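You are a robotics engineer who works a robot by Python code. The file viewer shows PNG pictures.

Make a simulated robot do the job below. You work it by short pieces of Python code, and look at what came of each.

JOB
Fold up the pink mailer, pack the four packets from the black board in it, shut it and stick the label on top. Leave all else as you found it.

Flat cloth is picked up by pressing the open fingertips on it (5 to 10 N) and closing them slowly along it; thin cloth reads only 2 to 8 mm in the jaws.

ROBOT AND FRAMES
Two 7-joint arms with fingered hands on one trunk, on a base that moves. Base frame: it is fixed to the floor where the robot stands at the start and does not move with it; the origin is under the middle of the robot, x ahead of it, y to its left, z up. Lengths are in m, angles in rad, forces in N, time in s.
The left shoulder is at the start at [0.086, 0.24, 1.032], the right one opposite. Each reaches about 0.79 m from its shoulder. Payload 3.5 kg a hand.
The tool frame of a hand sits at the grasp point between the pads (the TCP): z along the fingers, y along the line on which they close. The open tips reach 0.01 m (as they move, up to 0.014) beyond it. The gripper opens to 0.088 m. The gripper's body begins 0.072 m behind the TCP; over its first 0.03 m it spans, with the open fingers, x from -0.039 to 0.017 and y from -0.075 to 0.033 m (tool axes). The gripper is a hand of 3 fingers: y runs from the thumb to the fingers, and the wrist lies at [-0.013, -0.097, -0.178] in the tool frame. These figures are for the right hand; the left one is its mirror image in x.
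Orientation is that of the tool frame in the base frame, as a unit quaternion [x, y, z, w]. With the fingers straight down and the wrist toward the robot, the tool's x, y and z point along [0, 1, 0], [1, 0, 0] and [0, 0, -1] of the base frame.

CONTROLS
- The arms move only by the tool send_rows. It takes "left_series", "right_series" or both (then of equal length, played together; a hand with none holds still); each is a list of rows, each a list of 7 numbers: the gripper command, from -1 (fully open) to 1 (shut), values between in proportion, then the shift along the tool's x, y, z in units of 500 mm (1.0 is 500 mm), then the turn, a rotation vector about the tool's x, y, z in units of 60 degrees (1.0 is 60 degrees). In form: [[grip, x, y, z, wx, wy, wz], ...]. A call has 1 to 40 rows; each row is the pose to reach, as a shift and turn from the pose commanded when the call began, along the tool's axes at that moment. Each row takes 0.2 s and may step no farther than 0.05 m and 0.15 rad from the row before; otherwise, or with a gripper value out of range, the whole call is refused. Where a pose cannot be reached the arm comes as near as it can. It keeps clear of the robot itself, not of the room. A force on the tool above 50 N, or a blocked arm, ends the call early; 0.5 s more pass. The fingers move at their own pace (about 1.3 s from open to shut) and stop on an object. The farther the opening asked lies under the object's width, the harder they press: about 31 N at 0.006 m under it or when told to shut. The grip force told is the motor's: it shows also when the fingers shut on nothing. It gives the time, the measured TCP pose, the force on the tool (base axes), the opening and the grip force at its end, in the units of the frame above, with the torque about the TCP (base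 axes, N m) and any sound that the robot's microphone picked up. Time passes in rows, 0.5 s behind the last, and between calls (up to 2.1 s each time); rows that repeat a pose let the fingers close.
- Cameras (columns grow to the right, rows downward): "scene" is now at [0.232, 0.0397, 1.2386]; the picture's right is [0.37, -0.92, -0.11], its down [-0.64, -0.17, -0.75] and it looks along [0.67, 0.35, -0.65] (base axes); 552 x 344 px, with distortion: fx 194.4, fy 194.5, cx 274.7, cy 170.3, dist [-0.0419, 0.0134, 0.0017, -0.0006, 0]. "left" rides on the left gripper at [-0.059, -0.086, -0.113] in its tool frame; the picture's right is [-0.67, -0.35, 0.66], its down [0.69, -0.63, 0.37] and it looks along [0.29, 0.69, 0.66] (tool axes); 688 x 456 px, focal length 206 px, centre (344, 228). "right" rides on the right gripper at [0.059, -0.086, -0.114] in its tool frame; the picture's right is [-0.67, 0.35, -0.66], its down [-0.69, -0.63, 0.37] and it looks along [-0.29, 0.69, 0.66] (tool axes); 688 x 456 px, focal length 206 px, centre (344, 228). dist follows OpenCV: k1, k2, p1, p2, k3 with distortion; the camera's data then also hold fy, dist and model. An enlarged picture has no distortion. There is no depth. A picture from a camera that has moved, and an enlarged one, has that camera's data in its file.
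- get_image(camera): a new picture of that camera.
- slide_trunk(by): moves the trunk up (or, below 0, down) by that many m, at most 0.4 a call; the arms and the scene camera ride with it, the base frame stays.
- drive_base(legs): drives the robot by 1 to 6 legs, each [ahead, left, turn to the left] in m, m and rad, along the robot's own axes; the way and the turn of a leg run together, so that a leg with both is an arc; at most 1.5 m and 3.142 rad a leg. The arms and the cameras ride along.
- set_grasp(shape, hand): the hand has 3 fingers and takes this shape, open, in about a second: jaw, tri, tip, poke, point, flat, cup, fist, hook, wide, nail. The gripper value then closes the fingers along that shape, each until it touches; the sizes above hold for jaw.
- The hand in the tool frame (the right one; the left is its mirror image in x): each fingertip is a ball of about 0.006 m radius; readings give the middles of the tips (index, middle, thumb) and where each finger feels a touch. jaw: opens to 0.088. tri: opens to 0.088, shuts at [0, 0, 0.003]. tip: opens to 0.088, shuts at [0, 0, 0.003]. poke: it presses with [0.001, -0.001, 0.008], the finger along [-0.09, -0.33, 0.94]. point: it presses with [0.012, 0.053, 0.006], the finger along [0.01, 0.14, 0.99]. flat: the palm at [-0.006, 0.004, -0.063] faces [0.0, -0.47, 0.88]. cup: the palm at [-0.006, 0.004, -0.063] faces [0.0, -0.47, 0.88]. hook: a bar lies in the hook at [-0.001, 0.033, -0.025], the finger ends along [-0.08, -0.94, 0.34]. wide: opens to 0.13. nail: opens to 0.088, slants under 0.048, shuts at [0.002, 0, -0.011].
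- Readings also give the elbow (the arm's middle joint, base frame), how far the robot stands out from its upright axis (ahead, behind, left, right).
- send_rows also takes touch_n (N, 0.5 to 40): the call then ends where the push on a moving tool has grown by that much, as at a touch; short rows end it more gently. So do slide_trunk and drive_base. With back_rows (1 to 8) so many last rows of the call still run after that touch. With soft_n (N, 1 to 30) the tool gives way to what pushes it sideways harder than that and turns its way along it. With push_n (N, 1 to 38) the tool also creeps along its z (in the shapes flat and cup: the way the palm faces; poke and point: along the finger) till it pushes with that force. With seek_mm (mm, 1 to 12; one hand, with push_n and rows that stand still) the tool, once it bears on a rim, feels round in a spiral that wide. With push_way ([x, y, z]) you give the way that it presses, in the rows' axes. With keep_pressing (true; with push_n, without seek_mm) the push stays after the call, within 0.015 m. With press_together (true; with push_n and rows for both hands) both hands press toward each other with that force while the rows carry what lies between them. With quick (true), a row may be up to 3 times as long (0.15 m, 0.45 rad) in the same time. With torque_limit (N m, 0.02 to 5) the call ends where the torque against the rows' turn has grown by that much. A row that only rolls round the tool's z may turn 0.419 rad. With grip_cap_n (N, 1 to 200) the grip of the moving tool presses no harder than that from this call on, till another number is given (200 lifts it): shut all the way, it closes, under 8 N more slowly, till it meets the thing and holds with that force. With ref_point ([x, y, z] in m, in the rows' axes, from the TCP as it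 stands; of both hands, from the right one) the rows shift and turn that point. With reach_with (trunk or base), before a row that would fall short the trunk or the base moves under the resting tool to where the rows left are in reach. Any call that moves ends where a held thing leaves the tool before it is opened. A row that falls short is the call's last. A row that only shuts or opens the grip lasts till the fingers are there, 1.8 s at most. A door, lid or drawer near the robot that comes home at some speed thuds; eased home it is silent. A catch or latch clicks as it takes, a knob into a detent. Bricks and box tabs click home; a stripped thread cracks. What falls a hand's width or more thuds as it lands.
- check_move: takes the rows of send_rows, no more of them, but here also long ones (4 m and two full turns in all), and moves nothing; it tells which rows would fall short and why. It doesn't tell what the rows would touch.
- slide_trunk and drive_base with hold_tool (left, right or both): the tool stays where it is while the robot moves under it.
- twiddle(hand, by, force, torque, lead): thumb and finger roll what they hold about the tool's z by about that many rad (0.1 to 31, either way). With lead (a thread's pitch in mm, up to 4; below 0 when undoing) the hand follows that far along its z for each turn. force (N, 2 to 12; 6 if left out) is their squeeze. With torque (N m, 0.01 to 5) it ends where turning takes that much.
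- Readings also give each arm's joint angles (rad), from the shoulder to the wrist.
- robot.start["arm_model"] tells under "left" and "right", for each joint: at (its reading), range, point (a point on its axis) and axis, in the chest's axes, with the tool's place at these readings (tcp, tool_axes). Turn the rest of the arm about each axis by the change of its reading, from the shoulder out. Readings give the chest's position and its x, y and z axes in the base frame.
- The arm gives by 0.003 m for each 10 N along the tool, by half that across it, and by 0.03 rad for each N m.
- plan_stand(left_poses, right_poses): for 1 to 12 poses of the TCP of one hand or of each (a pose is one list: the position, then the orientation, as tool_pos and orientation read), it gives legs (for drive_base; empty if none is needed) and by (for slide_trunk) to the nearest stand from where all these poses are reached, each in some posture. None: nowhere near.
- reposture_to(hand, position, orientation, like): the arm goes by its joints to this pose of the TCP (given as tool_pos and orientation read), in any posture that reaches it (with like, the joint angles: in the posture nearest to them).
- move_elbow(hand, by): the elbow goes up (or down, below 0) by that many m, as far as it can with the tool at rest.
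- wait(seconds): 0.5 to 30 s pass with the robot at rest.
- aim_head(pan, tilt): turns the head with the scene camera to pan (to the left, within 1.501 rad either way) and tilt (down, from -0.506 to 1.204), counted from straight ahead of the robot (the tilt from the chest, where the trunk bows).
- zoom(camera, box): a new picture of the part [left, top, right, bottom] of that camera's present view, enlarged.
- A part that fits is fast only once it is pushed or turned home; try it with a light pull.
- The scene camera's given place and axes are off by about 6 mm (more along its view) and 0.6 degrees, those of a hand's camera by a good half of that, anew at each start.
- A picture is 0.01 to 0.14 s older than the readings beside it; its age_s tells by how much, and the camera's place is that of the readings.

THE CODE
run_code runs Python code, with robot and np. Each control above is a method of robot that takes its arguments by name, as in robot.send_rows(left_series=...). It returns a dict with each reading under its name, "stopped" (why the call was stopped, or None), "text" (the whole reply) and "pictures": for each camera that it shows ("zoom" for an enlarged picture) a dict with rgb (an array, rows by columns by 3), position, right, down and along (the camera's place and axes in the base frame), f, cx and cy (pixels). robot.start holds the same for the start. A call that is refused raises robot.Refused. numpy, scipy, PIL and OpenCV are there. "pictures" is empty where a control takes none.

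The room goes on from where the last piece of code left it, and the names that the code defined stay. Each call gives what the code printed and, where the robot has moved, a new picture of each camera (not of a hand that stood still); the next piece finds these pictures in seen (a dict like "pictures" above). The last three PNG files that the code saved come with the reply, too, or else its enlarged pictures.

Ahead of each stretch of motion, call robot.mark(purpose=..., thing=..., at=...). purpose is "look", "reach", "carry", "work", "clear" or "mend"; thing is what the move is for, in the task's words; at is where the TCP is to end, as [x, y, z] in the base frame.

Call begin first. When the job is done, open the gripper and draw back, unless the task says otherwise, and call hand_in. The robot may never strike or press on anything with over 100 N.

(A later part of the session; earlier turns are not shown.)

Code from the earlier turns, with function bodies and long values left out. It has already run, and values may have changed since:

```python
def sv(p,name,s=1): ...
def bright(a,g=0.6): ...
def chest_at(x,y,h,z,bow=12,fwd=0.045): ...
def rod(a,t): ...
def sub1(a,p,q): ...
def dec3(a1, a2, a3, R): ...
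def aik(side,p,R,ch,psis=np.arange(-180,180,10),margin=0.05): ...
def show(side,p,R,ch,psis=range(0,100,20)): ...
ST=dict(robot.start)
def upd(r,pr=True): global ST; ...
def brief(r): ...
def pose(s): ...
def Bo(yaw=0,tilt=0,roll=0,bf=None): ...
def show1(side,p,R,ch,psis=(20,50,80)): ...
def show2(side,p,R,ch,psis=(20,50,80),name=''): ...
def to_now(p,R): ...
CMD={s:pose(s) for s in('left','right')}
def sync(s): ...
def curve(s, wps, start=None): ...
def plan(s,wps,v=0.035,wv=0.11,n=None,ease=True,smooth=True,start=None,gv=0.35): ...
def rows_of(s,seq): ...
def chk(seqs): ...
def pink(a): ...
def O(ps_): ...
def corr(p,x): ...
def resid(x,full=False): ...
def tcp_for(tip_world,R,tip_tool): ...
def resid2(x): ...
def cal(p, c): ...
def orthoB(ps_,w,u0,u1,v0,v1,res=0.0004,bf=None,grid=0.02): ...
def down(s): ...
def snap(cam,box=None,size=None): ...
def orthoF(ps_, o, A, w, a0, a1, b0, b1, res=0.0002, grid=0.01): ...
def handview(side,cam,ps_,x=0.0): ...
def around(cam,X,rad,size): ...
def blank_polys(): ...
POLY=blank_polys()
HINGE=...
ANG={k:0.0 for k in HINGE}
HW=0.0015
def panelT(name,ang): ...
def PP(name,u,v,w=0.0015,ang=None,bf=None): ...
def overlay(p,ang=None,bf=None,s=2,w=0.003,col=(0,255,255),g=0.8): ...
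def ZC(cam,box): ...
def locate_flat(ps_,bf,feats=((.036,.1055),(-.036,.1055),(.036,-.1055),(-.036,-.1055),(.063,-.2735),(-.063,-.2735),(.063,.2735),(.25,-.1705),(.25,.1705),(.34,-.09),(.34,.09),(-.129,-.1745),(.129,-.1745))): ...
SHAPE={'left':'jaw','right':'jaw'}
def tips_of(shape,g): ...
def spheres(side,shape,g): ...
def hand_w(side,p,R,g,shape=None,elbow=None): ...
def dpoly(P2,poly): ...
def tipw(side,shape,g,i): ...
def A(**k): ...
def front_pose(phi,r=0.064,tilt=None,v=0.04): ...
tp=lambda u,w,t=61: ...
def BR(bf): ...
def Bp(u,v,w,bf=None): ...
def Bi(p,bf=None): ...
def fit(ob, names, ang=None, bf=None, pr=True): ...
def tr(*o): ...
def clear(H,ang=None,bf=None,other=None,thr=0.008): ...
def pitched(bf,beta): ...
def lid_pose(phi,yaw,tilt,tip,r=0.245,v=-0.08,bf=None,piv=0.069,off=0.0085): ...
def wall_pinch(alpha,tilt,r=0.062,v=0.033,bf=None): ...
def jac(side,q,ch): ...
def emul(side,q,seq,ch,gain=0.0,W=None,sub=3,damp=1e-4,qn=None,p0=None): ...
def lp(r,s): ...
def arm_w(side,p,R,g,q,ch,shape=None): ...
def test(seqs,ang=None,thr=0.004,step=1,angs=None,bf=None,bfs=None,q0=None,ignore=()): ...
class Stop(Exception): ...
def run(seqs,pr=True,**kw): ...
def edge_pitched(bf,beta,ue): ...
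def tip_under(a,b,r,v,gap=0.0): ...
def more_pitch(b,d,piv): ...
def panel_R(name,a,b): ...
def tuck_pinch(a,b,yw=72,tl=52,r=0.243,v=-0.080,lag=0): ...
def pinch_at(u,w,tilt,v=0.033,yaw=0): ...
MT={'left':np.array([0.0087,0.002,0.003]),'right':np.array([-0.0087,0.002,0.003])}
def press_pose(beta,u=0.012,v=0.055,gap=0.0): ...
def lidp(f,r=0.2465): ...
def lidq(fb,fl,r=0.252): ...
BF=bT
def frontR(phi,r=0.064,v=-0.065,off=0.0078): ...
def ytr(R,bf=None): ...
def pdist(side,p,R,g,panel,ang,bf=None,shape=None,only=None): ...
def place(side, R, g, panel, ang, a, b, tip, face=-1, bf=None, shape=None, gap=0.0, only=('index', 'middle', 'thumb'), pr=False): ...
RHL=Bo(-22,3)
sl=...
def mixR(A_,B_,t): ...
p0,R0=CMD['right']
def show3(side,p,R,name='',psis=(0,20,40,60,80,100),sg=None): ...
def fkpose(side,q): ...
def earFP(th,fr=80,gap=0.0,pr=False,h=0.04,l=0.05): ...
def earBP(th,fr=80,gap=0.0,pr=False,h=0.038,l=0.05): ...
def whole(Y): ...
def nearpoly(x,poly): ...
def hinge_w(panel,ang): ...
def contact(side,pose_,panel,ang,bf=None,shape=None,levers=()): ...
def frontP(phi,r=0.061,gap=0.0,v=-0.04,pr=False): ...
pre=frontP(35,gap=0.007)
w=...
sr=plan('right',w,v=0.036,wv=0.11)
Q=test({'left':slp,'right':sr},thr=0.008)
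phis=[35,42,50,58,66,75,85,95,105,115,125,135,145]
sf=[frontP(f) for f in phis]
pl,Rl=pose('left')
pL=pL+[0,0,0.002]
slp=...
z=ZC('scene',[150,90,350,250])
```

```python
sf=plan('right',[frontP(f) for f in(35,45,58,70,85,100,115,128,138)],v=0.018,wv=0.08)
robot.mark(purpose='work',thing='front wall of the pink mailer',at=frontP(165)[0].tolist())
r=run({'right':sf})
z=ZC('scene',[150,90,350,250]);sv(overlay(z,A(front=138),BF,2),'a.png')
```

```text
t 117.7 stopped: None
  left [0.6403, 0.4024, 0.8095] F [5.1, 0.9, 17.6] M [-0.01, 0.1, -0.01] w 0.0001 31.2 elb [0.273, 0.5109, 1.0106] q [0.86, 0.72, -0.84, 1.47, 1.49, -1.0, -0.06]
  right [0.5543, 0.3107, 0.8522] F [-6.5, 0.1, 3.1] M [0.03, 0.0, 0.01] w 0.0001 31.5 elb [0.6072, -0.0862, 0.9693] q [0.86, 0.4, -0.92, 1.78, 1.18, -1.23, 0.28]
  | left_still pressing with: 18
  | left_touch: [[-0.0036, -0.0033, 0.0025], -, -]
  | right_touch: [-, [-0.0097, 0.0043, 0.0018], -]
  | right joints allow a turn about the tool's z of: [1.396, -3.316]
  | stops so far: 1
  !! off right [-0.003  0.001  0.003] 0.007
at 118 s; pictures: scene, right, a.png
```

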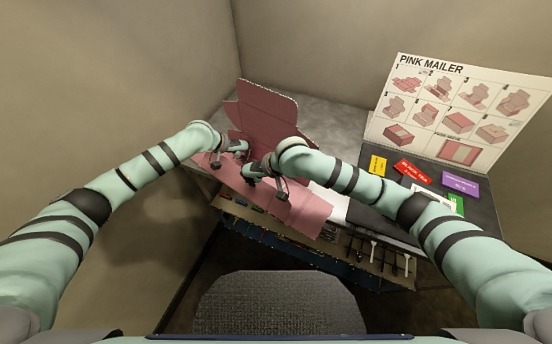

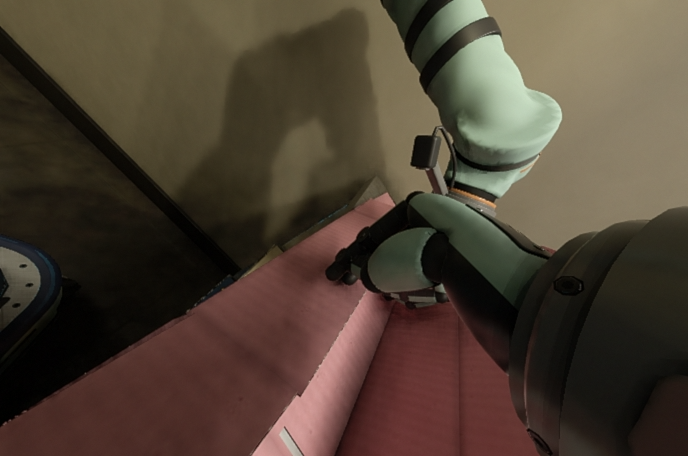

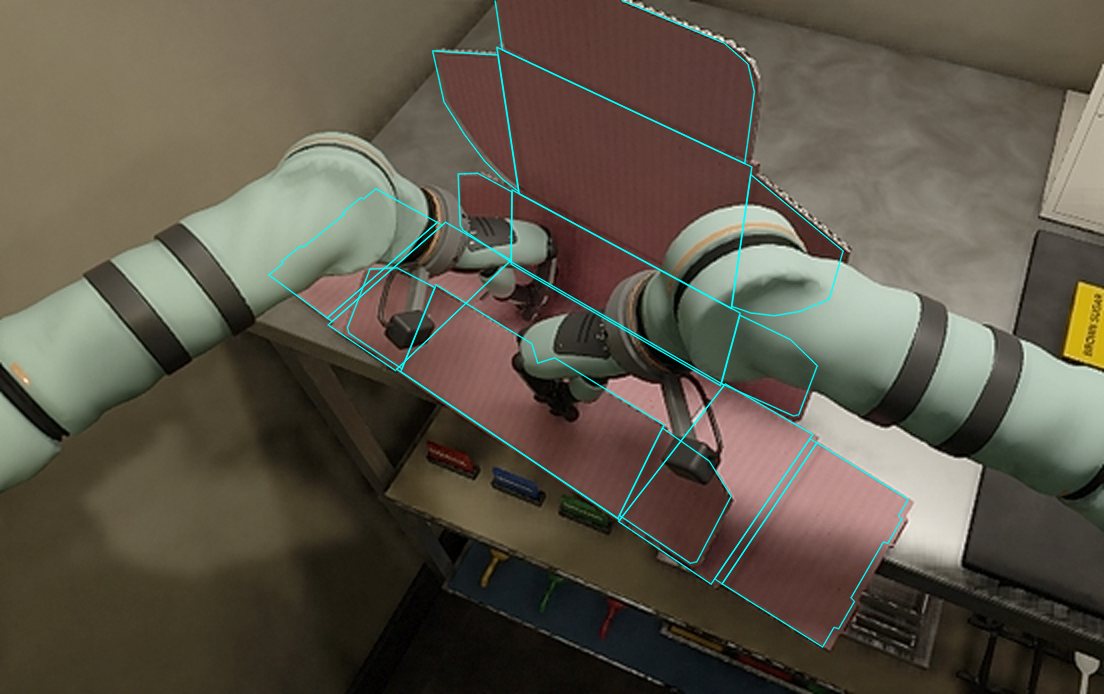

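```python
def sync(s):
    p,R=pose(s);F=np.array(ST.get(s+'_mean force') if False else ST[s+'_force']);f=R.T@F
    CMD[s]=(p-R@(f*np.array([0.00015,0.00015,0.0003])) if np.linalg.norm(F)>4 else p,R)
sf2=plan('right',[frontP(f) for f in(146,155,164,172)],n=7,ease=False)
r=run({'right':sf2},touch_n=9)
z=ZC('scene',[170,120,330,250]);sv(overlay(z,A(front=150),BF,2),'a.png');sv(z,'b.png',2)
```

```text
t 119.1 stopped: stopped in row 4 (right hand): the force on the tool changed by as much as was asked; the commanded pose now lies on the row's line, as far along as the tool got
  left [0.6423, 0.4012, 0.8088] F [5.1, -1.6, 17.6] M [-0.04, 0.09, 0.04] w 0.0001 30.9 elb [0.2729, 0.5114, 1.0092] q [0.86, 0.72, -0.84, 1.47, 1.49, -1.0, -0.06]
  right [0.5608, 0.3112, 0.8494] F [-4.4, 1.6, 3.1] M [0.01, -0.01, 0.06] w 0.0001 30.7 elb [0.6121, -0.0829, 0.9736] q [0.88, 0.4, -0.92, 1.73, 1.24, -1.22, 0.26]
  | left_still pressing with: 18
  | left_touch: [[-0.0044, -0.0043, 0.0026], -, -]
  | right joints allow a turn about the tool's z of: [1.396, -3.316]
  | stops so far: 1
  | stopped in row 4 (right hand): the force on the tool changed by as much as was asked; the commanded pose now lies on the row's line, as far along as the tool got
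at 119 s; pictures: scene, right, a.png, b.png
```

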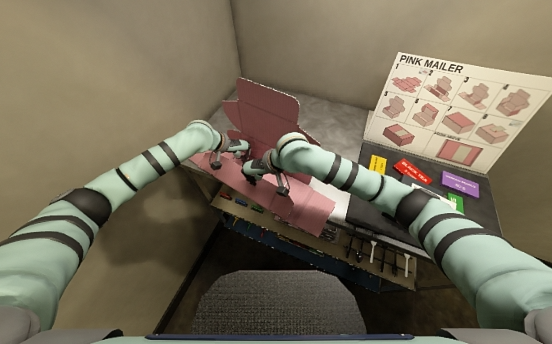

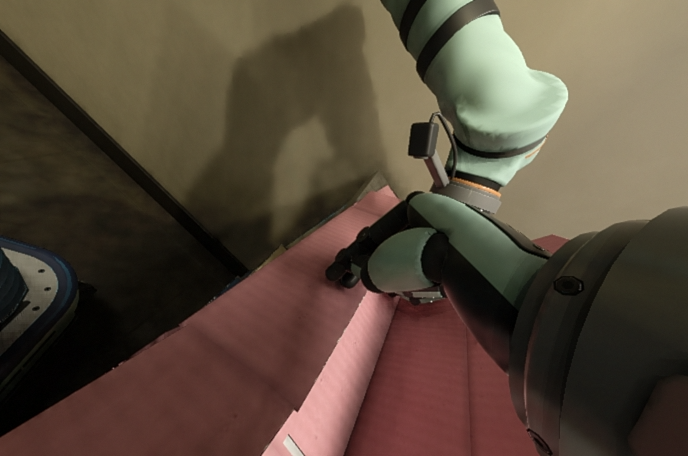

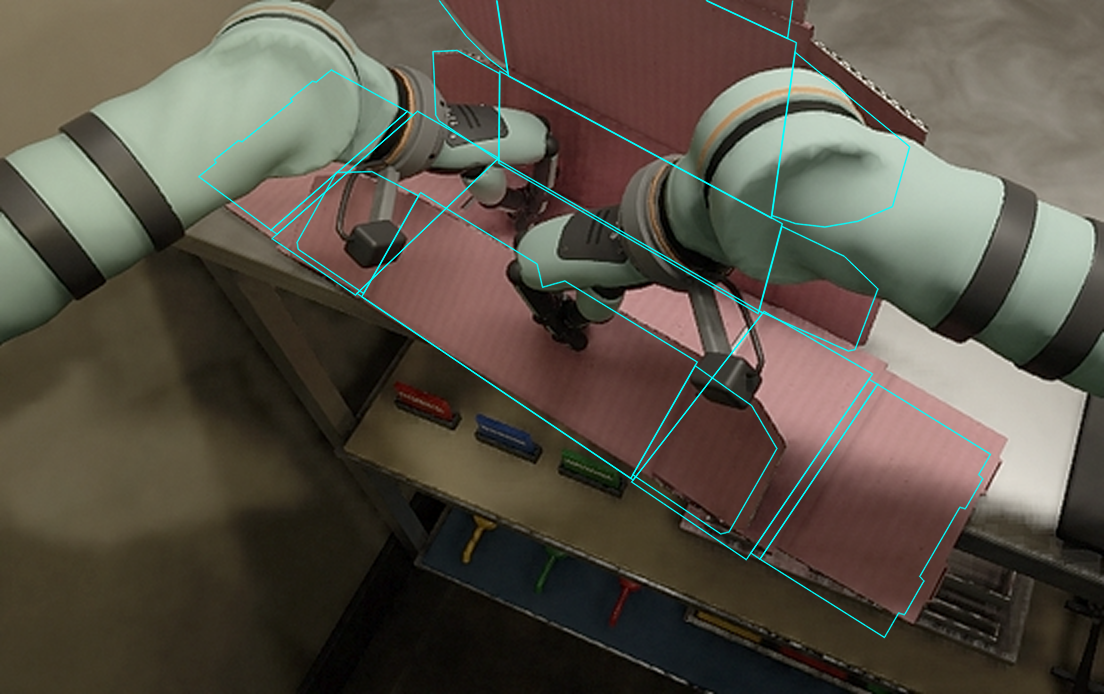

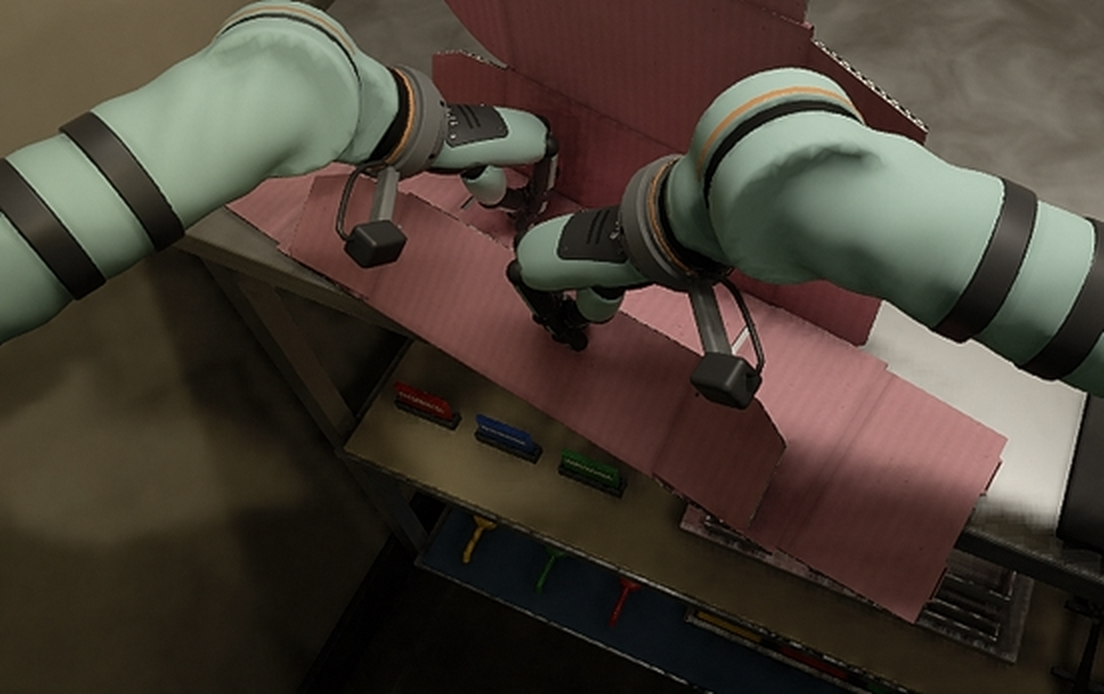

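```python
z1=ZC('scene',[265,165,335,240]);sv(bright(z1['rgb'],0.75),'a.png',2)
z2=ZC('scene',[180,125,250,185]);sv(bright(z2['rgb'],0.75),'b.png',2)
zl=snap('left')[0];sv(bright(zl['rgb'],0.8),'c.png',2)
print(ST['right_fingertips'],Bi(np.array(ST['right_fingertips'])).round(4))
```

```text
[[0.004, -0.006, 0.0002], [-0.009, -0.0038, -0.0016], [-0.0018, 0.0109, -0.0044]] [[-0.546 -0.425 -0.8  ]
 [-0.56  -0.425 -0.802]
 [-0.554 -0.409 -0.804]]
at 119 s; pictures: a.png, b.png, c.png
```

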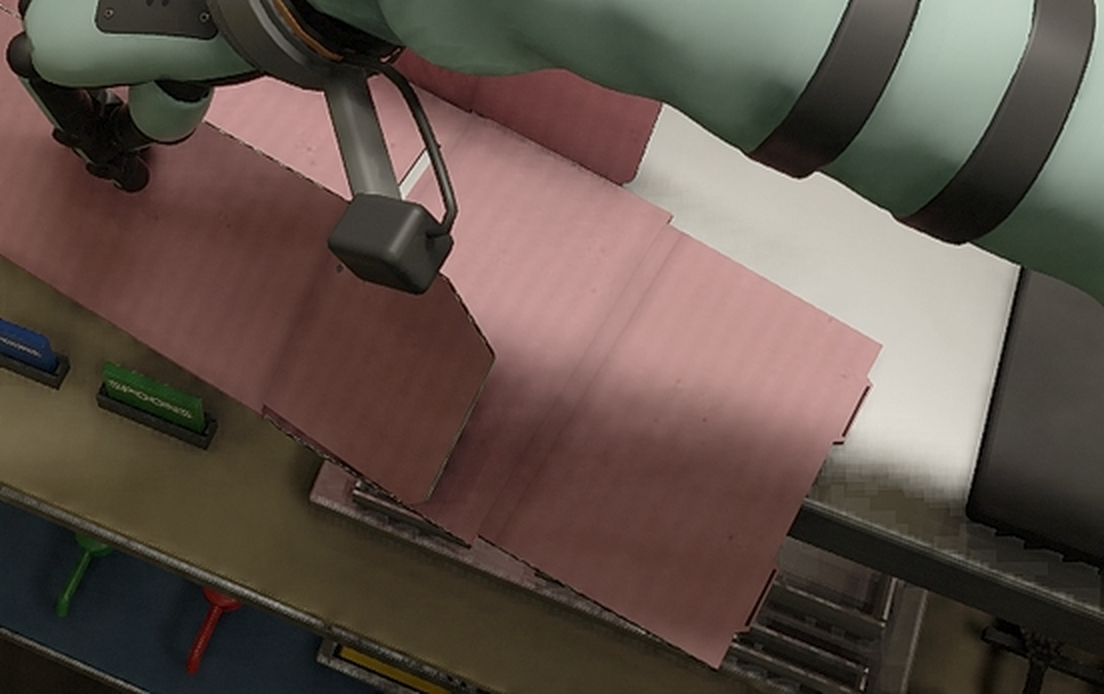

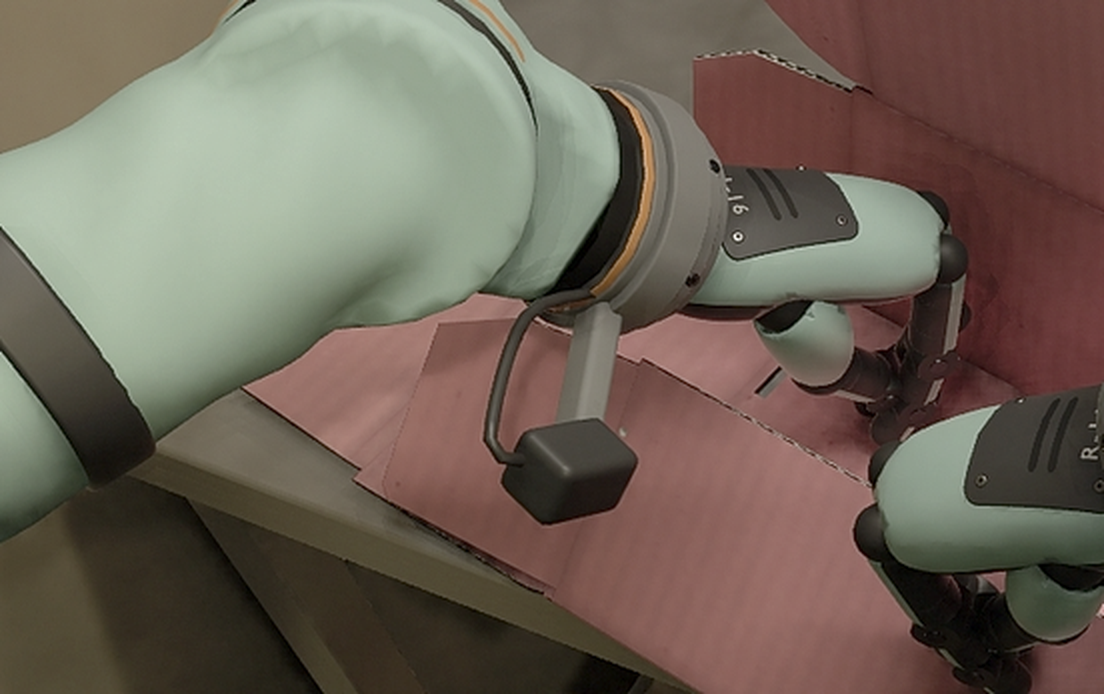

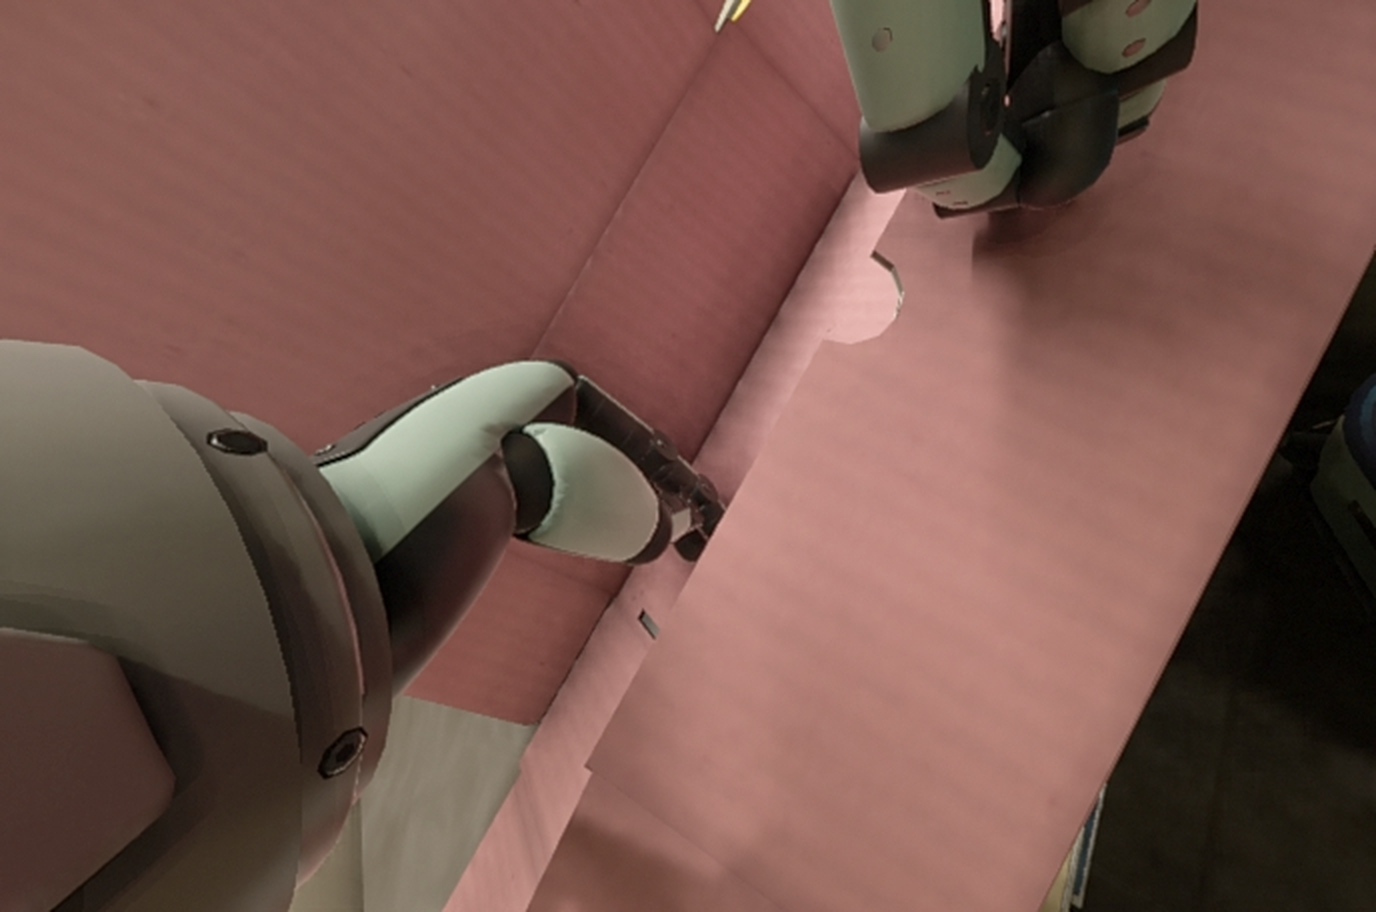

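```python
T_=0.003
ob=[(z1,2,'inR',0.0635,-0.2735,T_,882,346),(z1,2,'inR',-0.0635,-0.2735,T_,719,667),(z1,2,'outR',0.0705,-0.191,T_,672,214),(z1,2,'outR',-0.0705,-0.191,T_,470,546),
(z1,2,'earFR',-0.129,-0.1745,0,494,357),(z1,2,'earFR',-0.075,-0.1745,0,425,498),
(z2,2,'outL',-0.0705,0.191,T_,354,481),(z2,2,'front',-0.147,0.1095,0,640,361),(z2,2,'earFL',-0.129,0.1745,0,439,324),
(zl,2,'front',-0.147,0.1095,0,585,768),(zl,2,'front',-0.147,0.0115,0,823,339),(zl,2,'front',-0.147,-0.0115,0,871,257)]
an,bf=fit(ob,['x','y','yaw','front','earFR','earFL'],A(front=133))
print(np.array(ST['right_fingertips']))
```

```text
{'front': 137.9, 'earFR': -5.4, 'earFL': -7.7} {'c': array([0.601, 0.344, 0.8  ]), 'yaw': np.float64(-4.6322)} res mm [1.5 1.6 1.5 1.7 0.7 1.4 0.5 0.5 0.1 1.6 1.  4.3]
[[ 0.004 -0.006  0.   ]
 [-0.009 -0.004 -0.002]
 [-0.002  0.011 -0.004]]
at 119 s; pictures: none, as the robot has not moved
```

```python
BF.update(bf);ANG.update(an)
p,R=CMD['right'];du=BR(BF)[:,0]
r=run({'right':[(p+du*0.004*min(1,(i+1)/5),R,1) for i in range(10)]},push_n=16,push_way=down('right'))
z1=ZC('scene',[265,165,335,240]);sv(bright(z1['rgb'],0.75),'a.png',2)
zl=snap('left')[0];sv(overlay(zl,A(front=150),BF,2),'c.png',1)
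```

```text
t 121.6 stopped: None
  left [0.6419, 0.4014, 0.8091] F [6.2, -1.9, 16.8] M [-0.02, 0.12, 0.03] w 0.0001 31.4 elb [0.2729, 0.5114, 1.0092] q [0.86, 0.71, -0.84, 1.47, 1.49, -1.0, -0.06]
  right [0.5632, 0.3114, 0.8447] F [-5.4, 4.5, 14.6] M [-0.1, -0.2, 0.05] w 0.0001 30.9 elb [0.6033, -0.0818, 0.9751] q [0.88, 0.4, -0.92, 1.71, 1.24, -1.21, 0.24]
  | left_mean force: [6.22, -1.04, 17.41]
  | left_still pressing with: 18
  | left_touch: [[-0.0037, -0.0043, 0.0032], -, -]
  | right_mean force: [-5.44, 4.44, 13.82]
  | right_touch: [-, [-0.0125, -0.0037, -0.0004], -]
  | right joints allow a turn about the tool's z of: [1.396, -2.443]
  | stops so far: 1
at 122 s; pictures: scene, right, a.png, c.png
```

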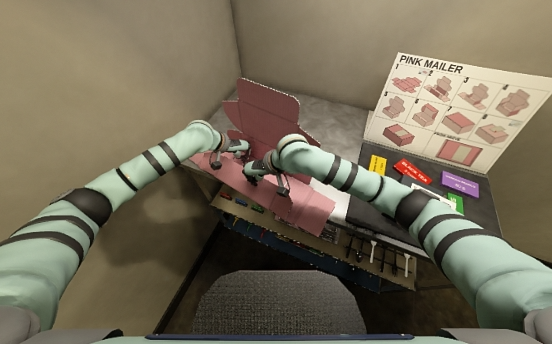

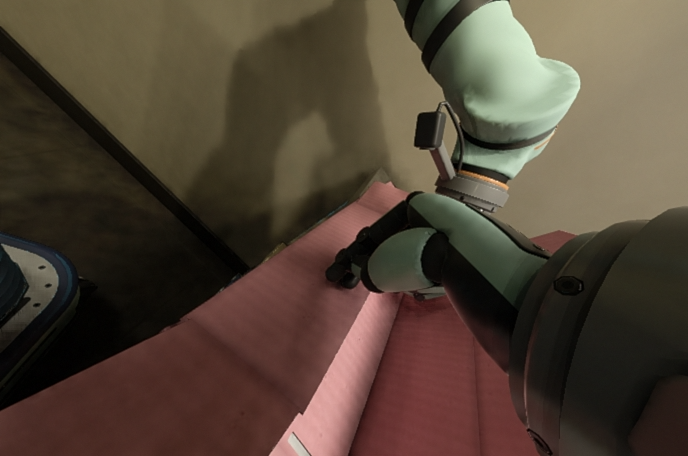

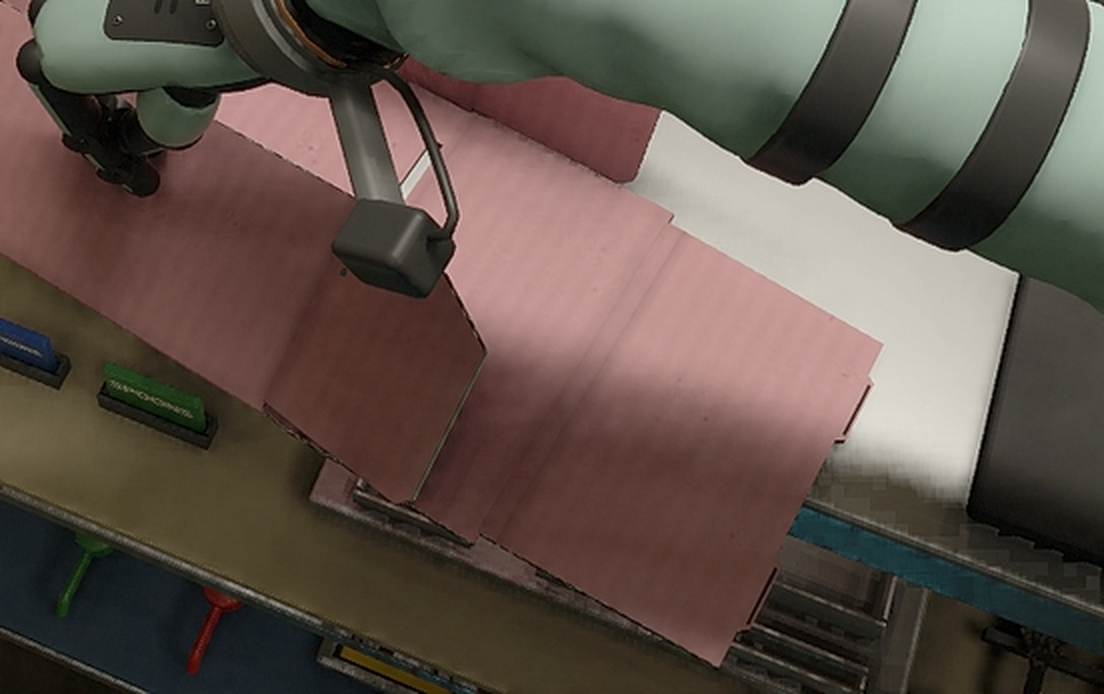

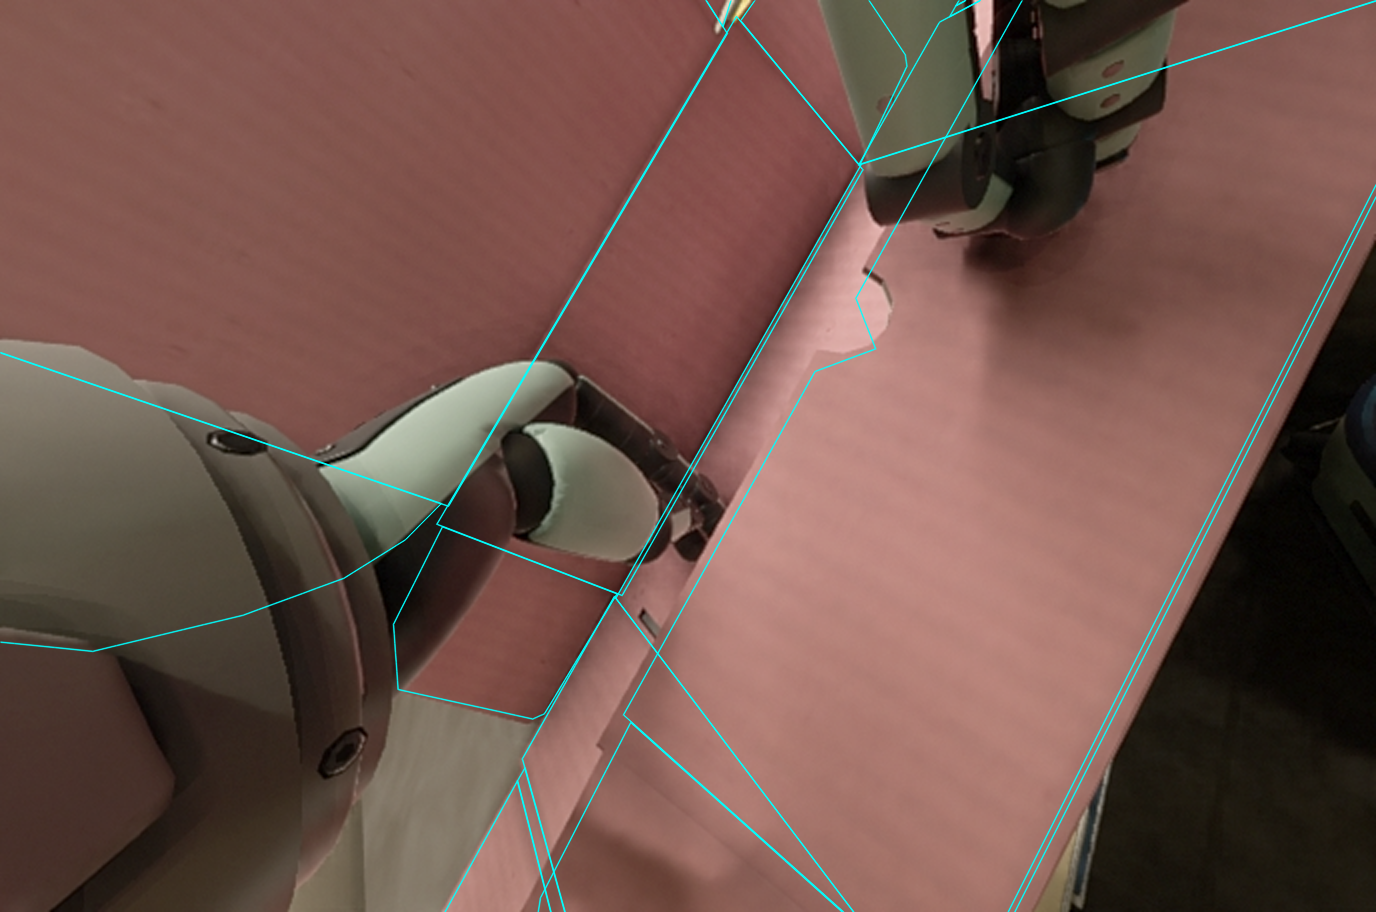

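```python
p,R=CMD['right']
r=run({'right':[(p+du*0.005*min(1,(i+1)/8),R,1) for i in range(14)]},push_n=22,push_way=down('right'))
z1=ZC('scene',[265,165,335,240]);sv(bright(z1['rgb'],0.75),'a.png',2)
zl=snap('left')[0];sv(overlay(zl,A(front=150),BF,2),'c.png',1)
```

```text
t 124.6 stopped: None
  left [0.6409, 0.4009, 0.8082] F [6.8, -1.8, 17.4] M [-0.07, 0.05, 0.05] w 0.0001 30.9 elb [0.2728, 0.5138, 1.0108] q [0.86, 0.71, -0.84, 1.46, 1.49, -1.0, -0.07]
  right [0.5637, 0.3116, 0.8387] F [-13.8, 3.6, 21.0] M [-0.15, -0.26, -0.03] w 0.0001 30.7 elb [0.6057, -0.0829, 0.9751] q [0.87, 0.4, -0.92, 1.69, 1.24, -1.19, 0.22]
  | left_mean force: [7.28, -0.51, 17.44]
  | left_still pressing with: 18
  | left_touch: [[-0.0043, -0.0038, 0.0025], -, -]
  | right_mean force: [-13.45, 3.87, 21.59]
  | right_touch: [-, [-0.0105, -0.0058, -0.0011], -]
  | right joints allow a turn about the tool's z of: [1.396, -2.618]
  | stops so far: 1
at 125 s; pictures: scene, right, a.png, c.png
```

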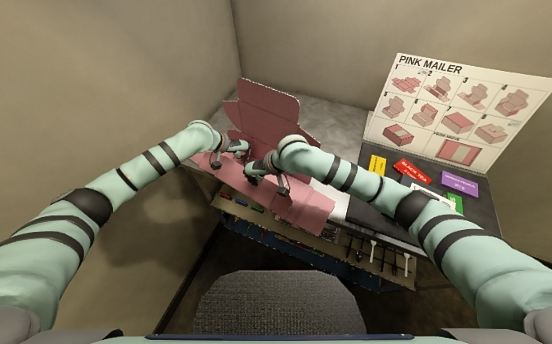

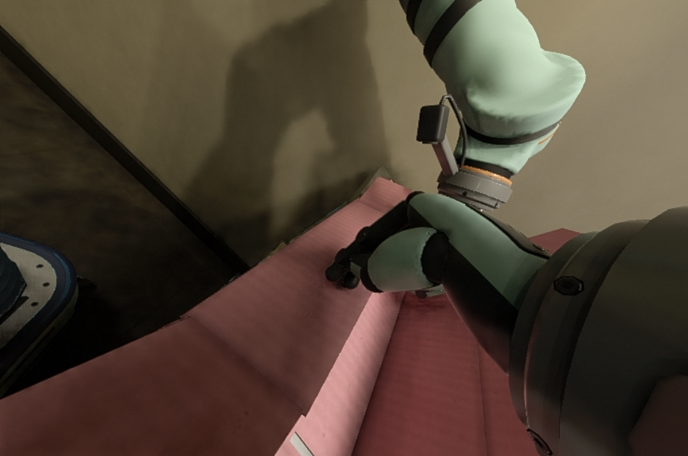

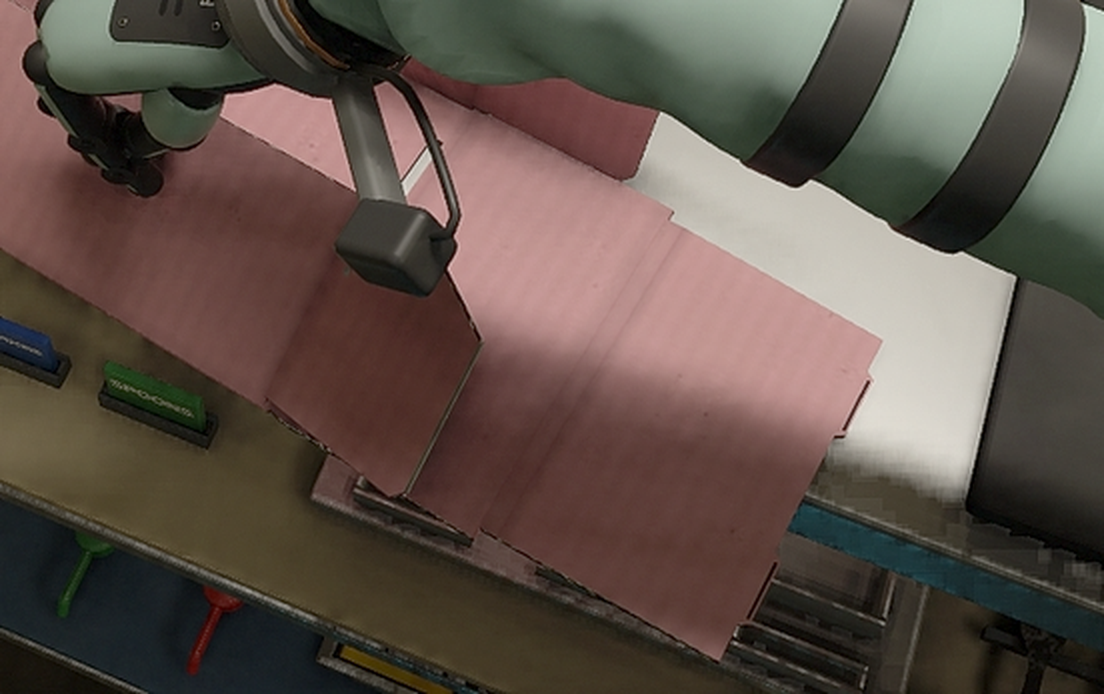

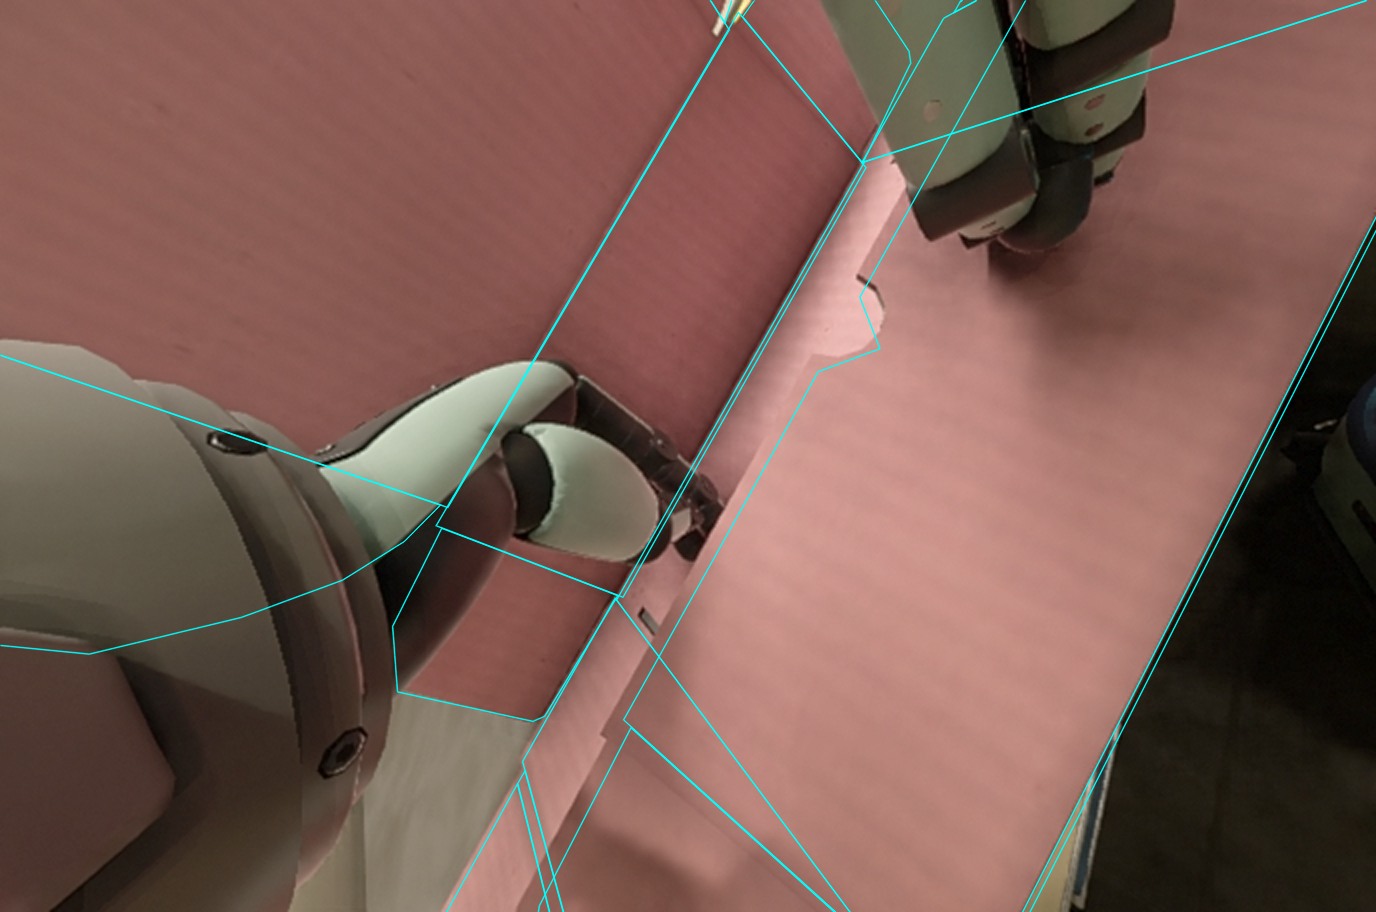

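```python
BF['c']=BF['c']+[0.0015,0,0]
def earFP(th,fr=78,gap=0.0,pr=False,h=0.027,l=0.052):
    R=Bo(np.interp(th,[0,60,150],[108,105,108]),np.interp(th,[0,60,110,150],[30,40,45,45]),np.interp(th,[0,60,150],[-20,-6,5]))
    return place('right',R,1,'earFR',A(front=fr,earFR=th),-0.069-h,-0.1095-l,MT['right'],gap=gap,pr=pr)
ANG.update(front=78,earFR=-13,earFL=-13)
pe=earFP(-13,gap=0.012)
wp=[frontP(130,gap=0.001),frontP(105,gap=0.002,v=-0.055)]
wp+=[(Bp(-0.108,-0.095,0.055),mixR(wp[-1][1],pe[1],0.55),1),(Bp(-0.118,-0.14,0.036),mixR(wp[-1][1],pe[1],0.9),1),pe]
sb=plan('right',wp,v=0.022,wv=0.09)
for s in sb: print(Bi(s[0]).round(3),{k:v for k,v in clear(hand_w('right',*s),ANG,thr=0.008).items()})
Q=test({'right':sb},ignore=('front',))
```

```text
[-0.036 -0.038  0.04 ] {}
[-0.043 -0.045  0.055] {}
[-0.056 -0.053  0.061] {'index1-front': 6, 'index2-front': 5}
[-0.071 -0.063  0.063] {'index1-front': 3, 'index2-front': -8, 'middle2-front': 6, 'thumb2-front': 5}
[-0.089 -0.075  0.061] {'index2-front': 6, 'middle2-front': -7, 'thumb1-front': -3, 'thumb2-front': -9, 'thumb1-earFR': 0, 'thumb2-earFR': -1}
[-0.104 -0.089  0.057] {'thumb2-front': 8, 'thumb1-earFR': 4, 'thumb2-earFR': 4}
[-0.112 -0.104  0.052] {'thumb1-earFR': 7, 'thumb2-earFR': 7}
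[-0.117 -0.124  0.044] {}
[-0.118 -0.142  0.035] {}
[-0.114 -0.156  0.024] {}
[-0.112 -0.162  0.02 ] {}
near: {'r:forearm-dispenser': (14, 3), 'r:thumb1-earFR': (0, 4), 'r:thumb2-earFR': (-1, 4)}
  right n 11 end q [ 0.28  0.73 -0.99  2.22  0.58 -0.52 -0.16] elbow [ 0.52 -0.27  0.93] limit margin 0.28 j 4 max dq 0.14 elb zmin 0.92
at 125 s; pictures: none, as the robot has not moved
```

```python
wp=[frontP(130,gap=0.001),frontP(102,gap=0.003,v=-0.045)]
wp+=[(Bp(-0.116,-0.072,0.058),mixR(wp[-1][1],pe[1],0.5),1),(Bp(-0.126,-0.125,0.042),mixR(wp[-1][1],pe[1],0.88),1),(pe[0]+[0,0,0.003],pe[1],1)]
sb=plan('right',wp,v=0.022,wv=0.09)
Q=test({'right':sb},ignore=('-front',),thr=0.008)
robot.mark(purpose='reach',thing='right front ear of the pink mailer',at=pe[0].tolist())
r=run({'right':sb});sync('right')
z=ZC('scene',[170,110,340,250]);sv(overlay(z,ANG,BF,2),'a.png')
zl=snap('left')[0];sv(overlay(zl,ANG,BF,2),'c.png',1)
```

```text
near: {}
  right n 12 end q [ 0.3   0.74 -1.    2.23  0.55 -0.52 -0.12] elbow [ 0.52 -0.27  0.93] limit margin 0.28 j 4 max dq 0.12 elb zmin 0.91
t 128.0 stopped: None
  left [0.6417, 0.401, 0.8087] F [3.0, -2.1, 17.2] M [0.0, 0.1, 0.01] w 0.0001 31.1 elb [0.2717, 0.5118, 1.0087] q [0.85, 0.72, -0.84, 1.47, 1.49, -1.0, -0.06]
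  right [0.4823, 0.1905, 0.8178] F [0.1, 0.1, 0.0] M [-0.03, 0.01, 0.01] w 0.0001 31.5 elb [0.5244, -0.2702, 0.9338] q [0.3, 0.75, -1.01, 2.22, 0.55, -0.51, -0.12]
  | left_still pressing with: 18
  | left_touch: [[-0.0031, -0.0045, 0.0032], -, -]
  | right joints allow a turn about the tool's z of: [0.873, -2.443]
  | stops so far: 1
  !! off right [ 0.004 -0.001 -0.005] 0.008
at 128 s; pictures: scene, right, a.png, c.png
```

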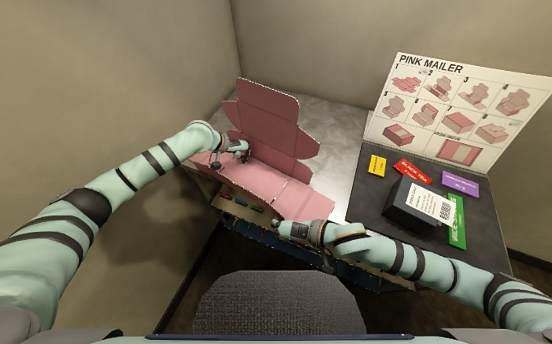

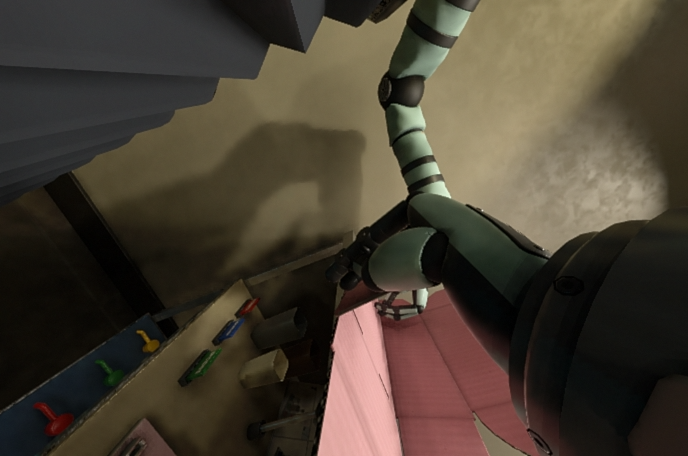

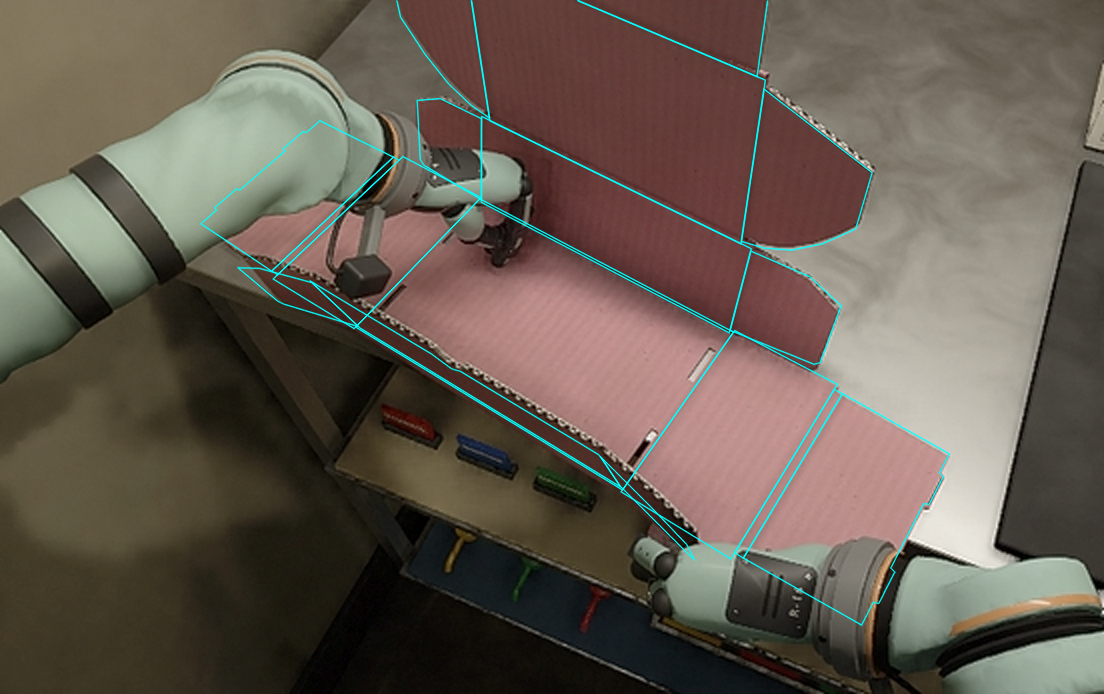

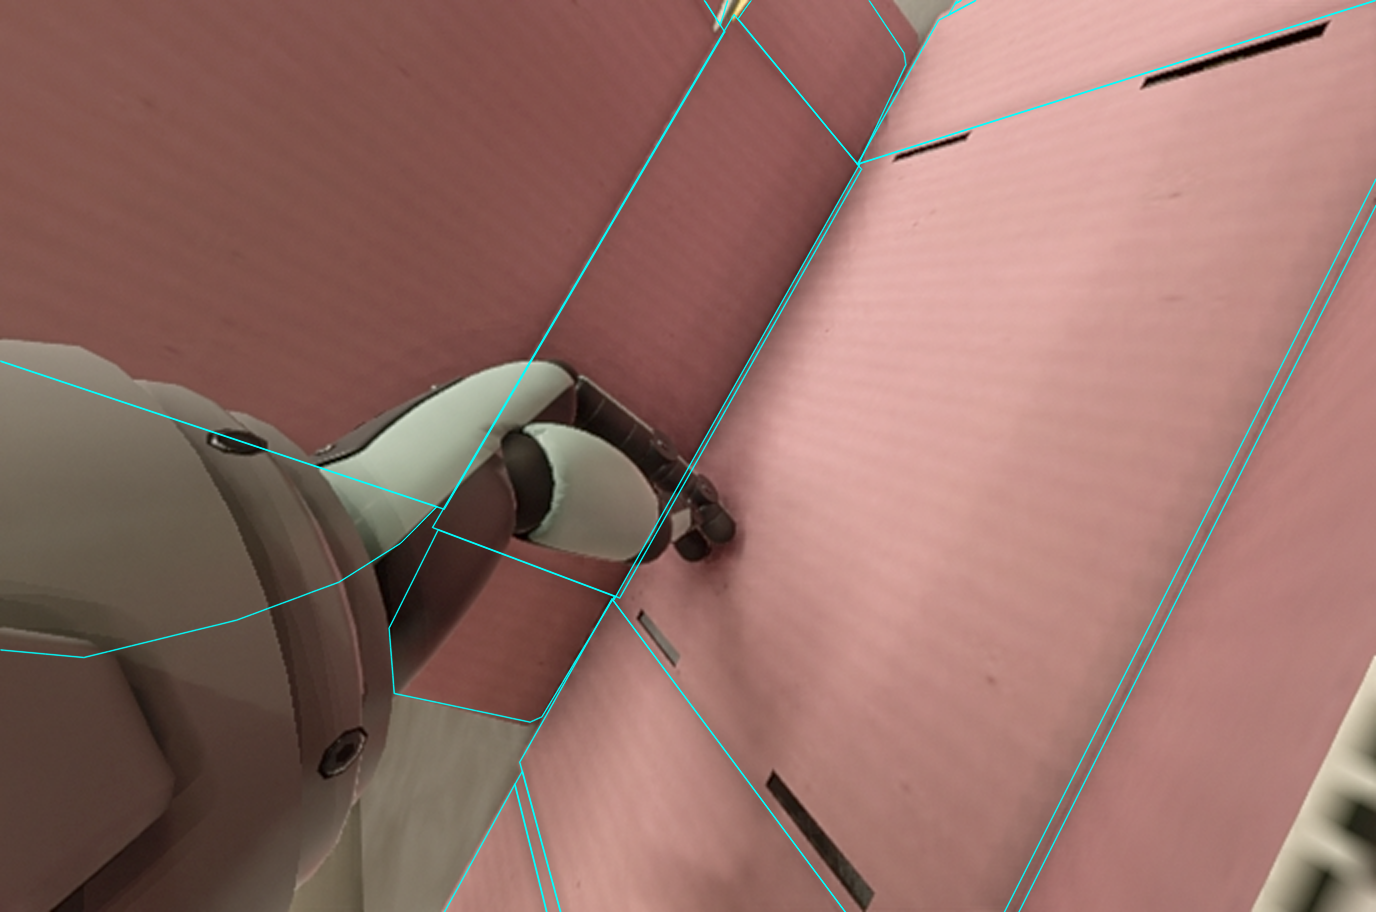

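```python
def sync(s):
    p,R=pose(s);F=np.array(ST[s+'_force'])
    CMD[s]=(p-F*0.0005 if np.linalg.norm(F)>3.5 else p,R)
z1=ZC('scene',[255,165,335,240]);sv(bright(z1['rgb'],0.75),'a.png',2)
z2=ZC('scene',[180,140,260,205]);sv(bright(z2['rgb'],0.75),'b.png',2)
zr=ZC('right',[290,230,470,400]);sv(bright(zr['rgb'],0.7),'c.png',1.5)
```

```text
at 128 s; pictures: a.png, b.png, c.png
```

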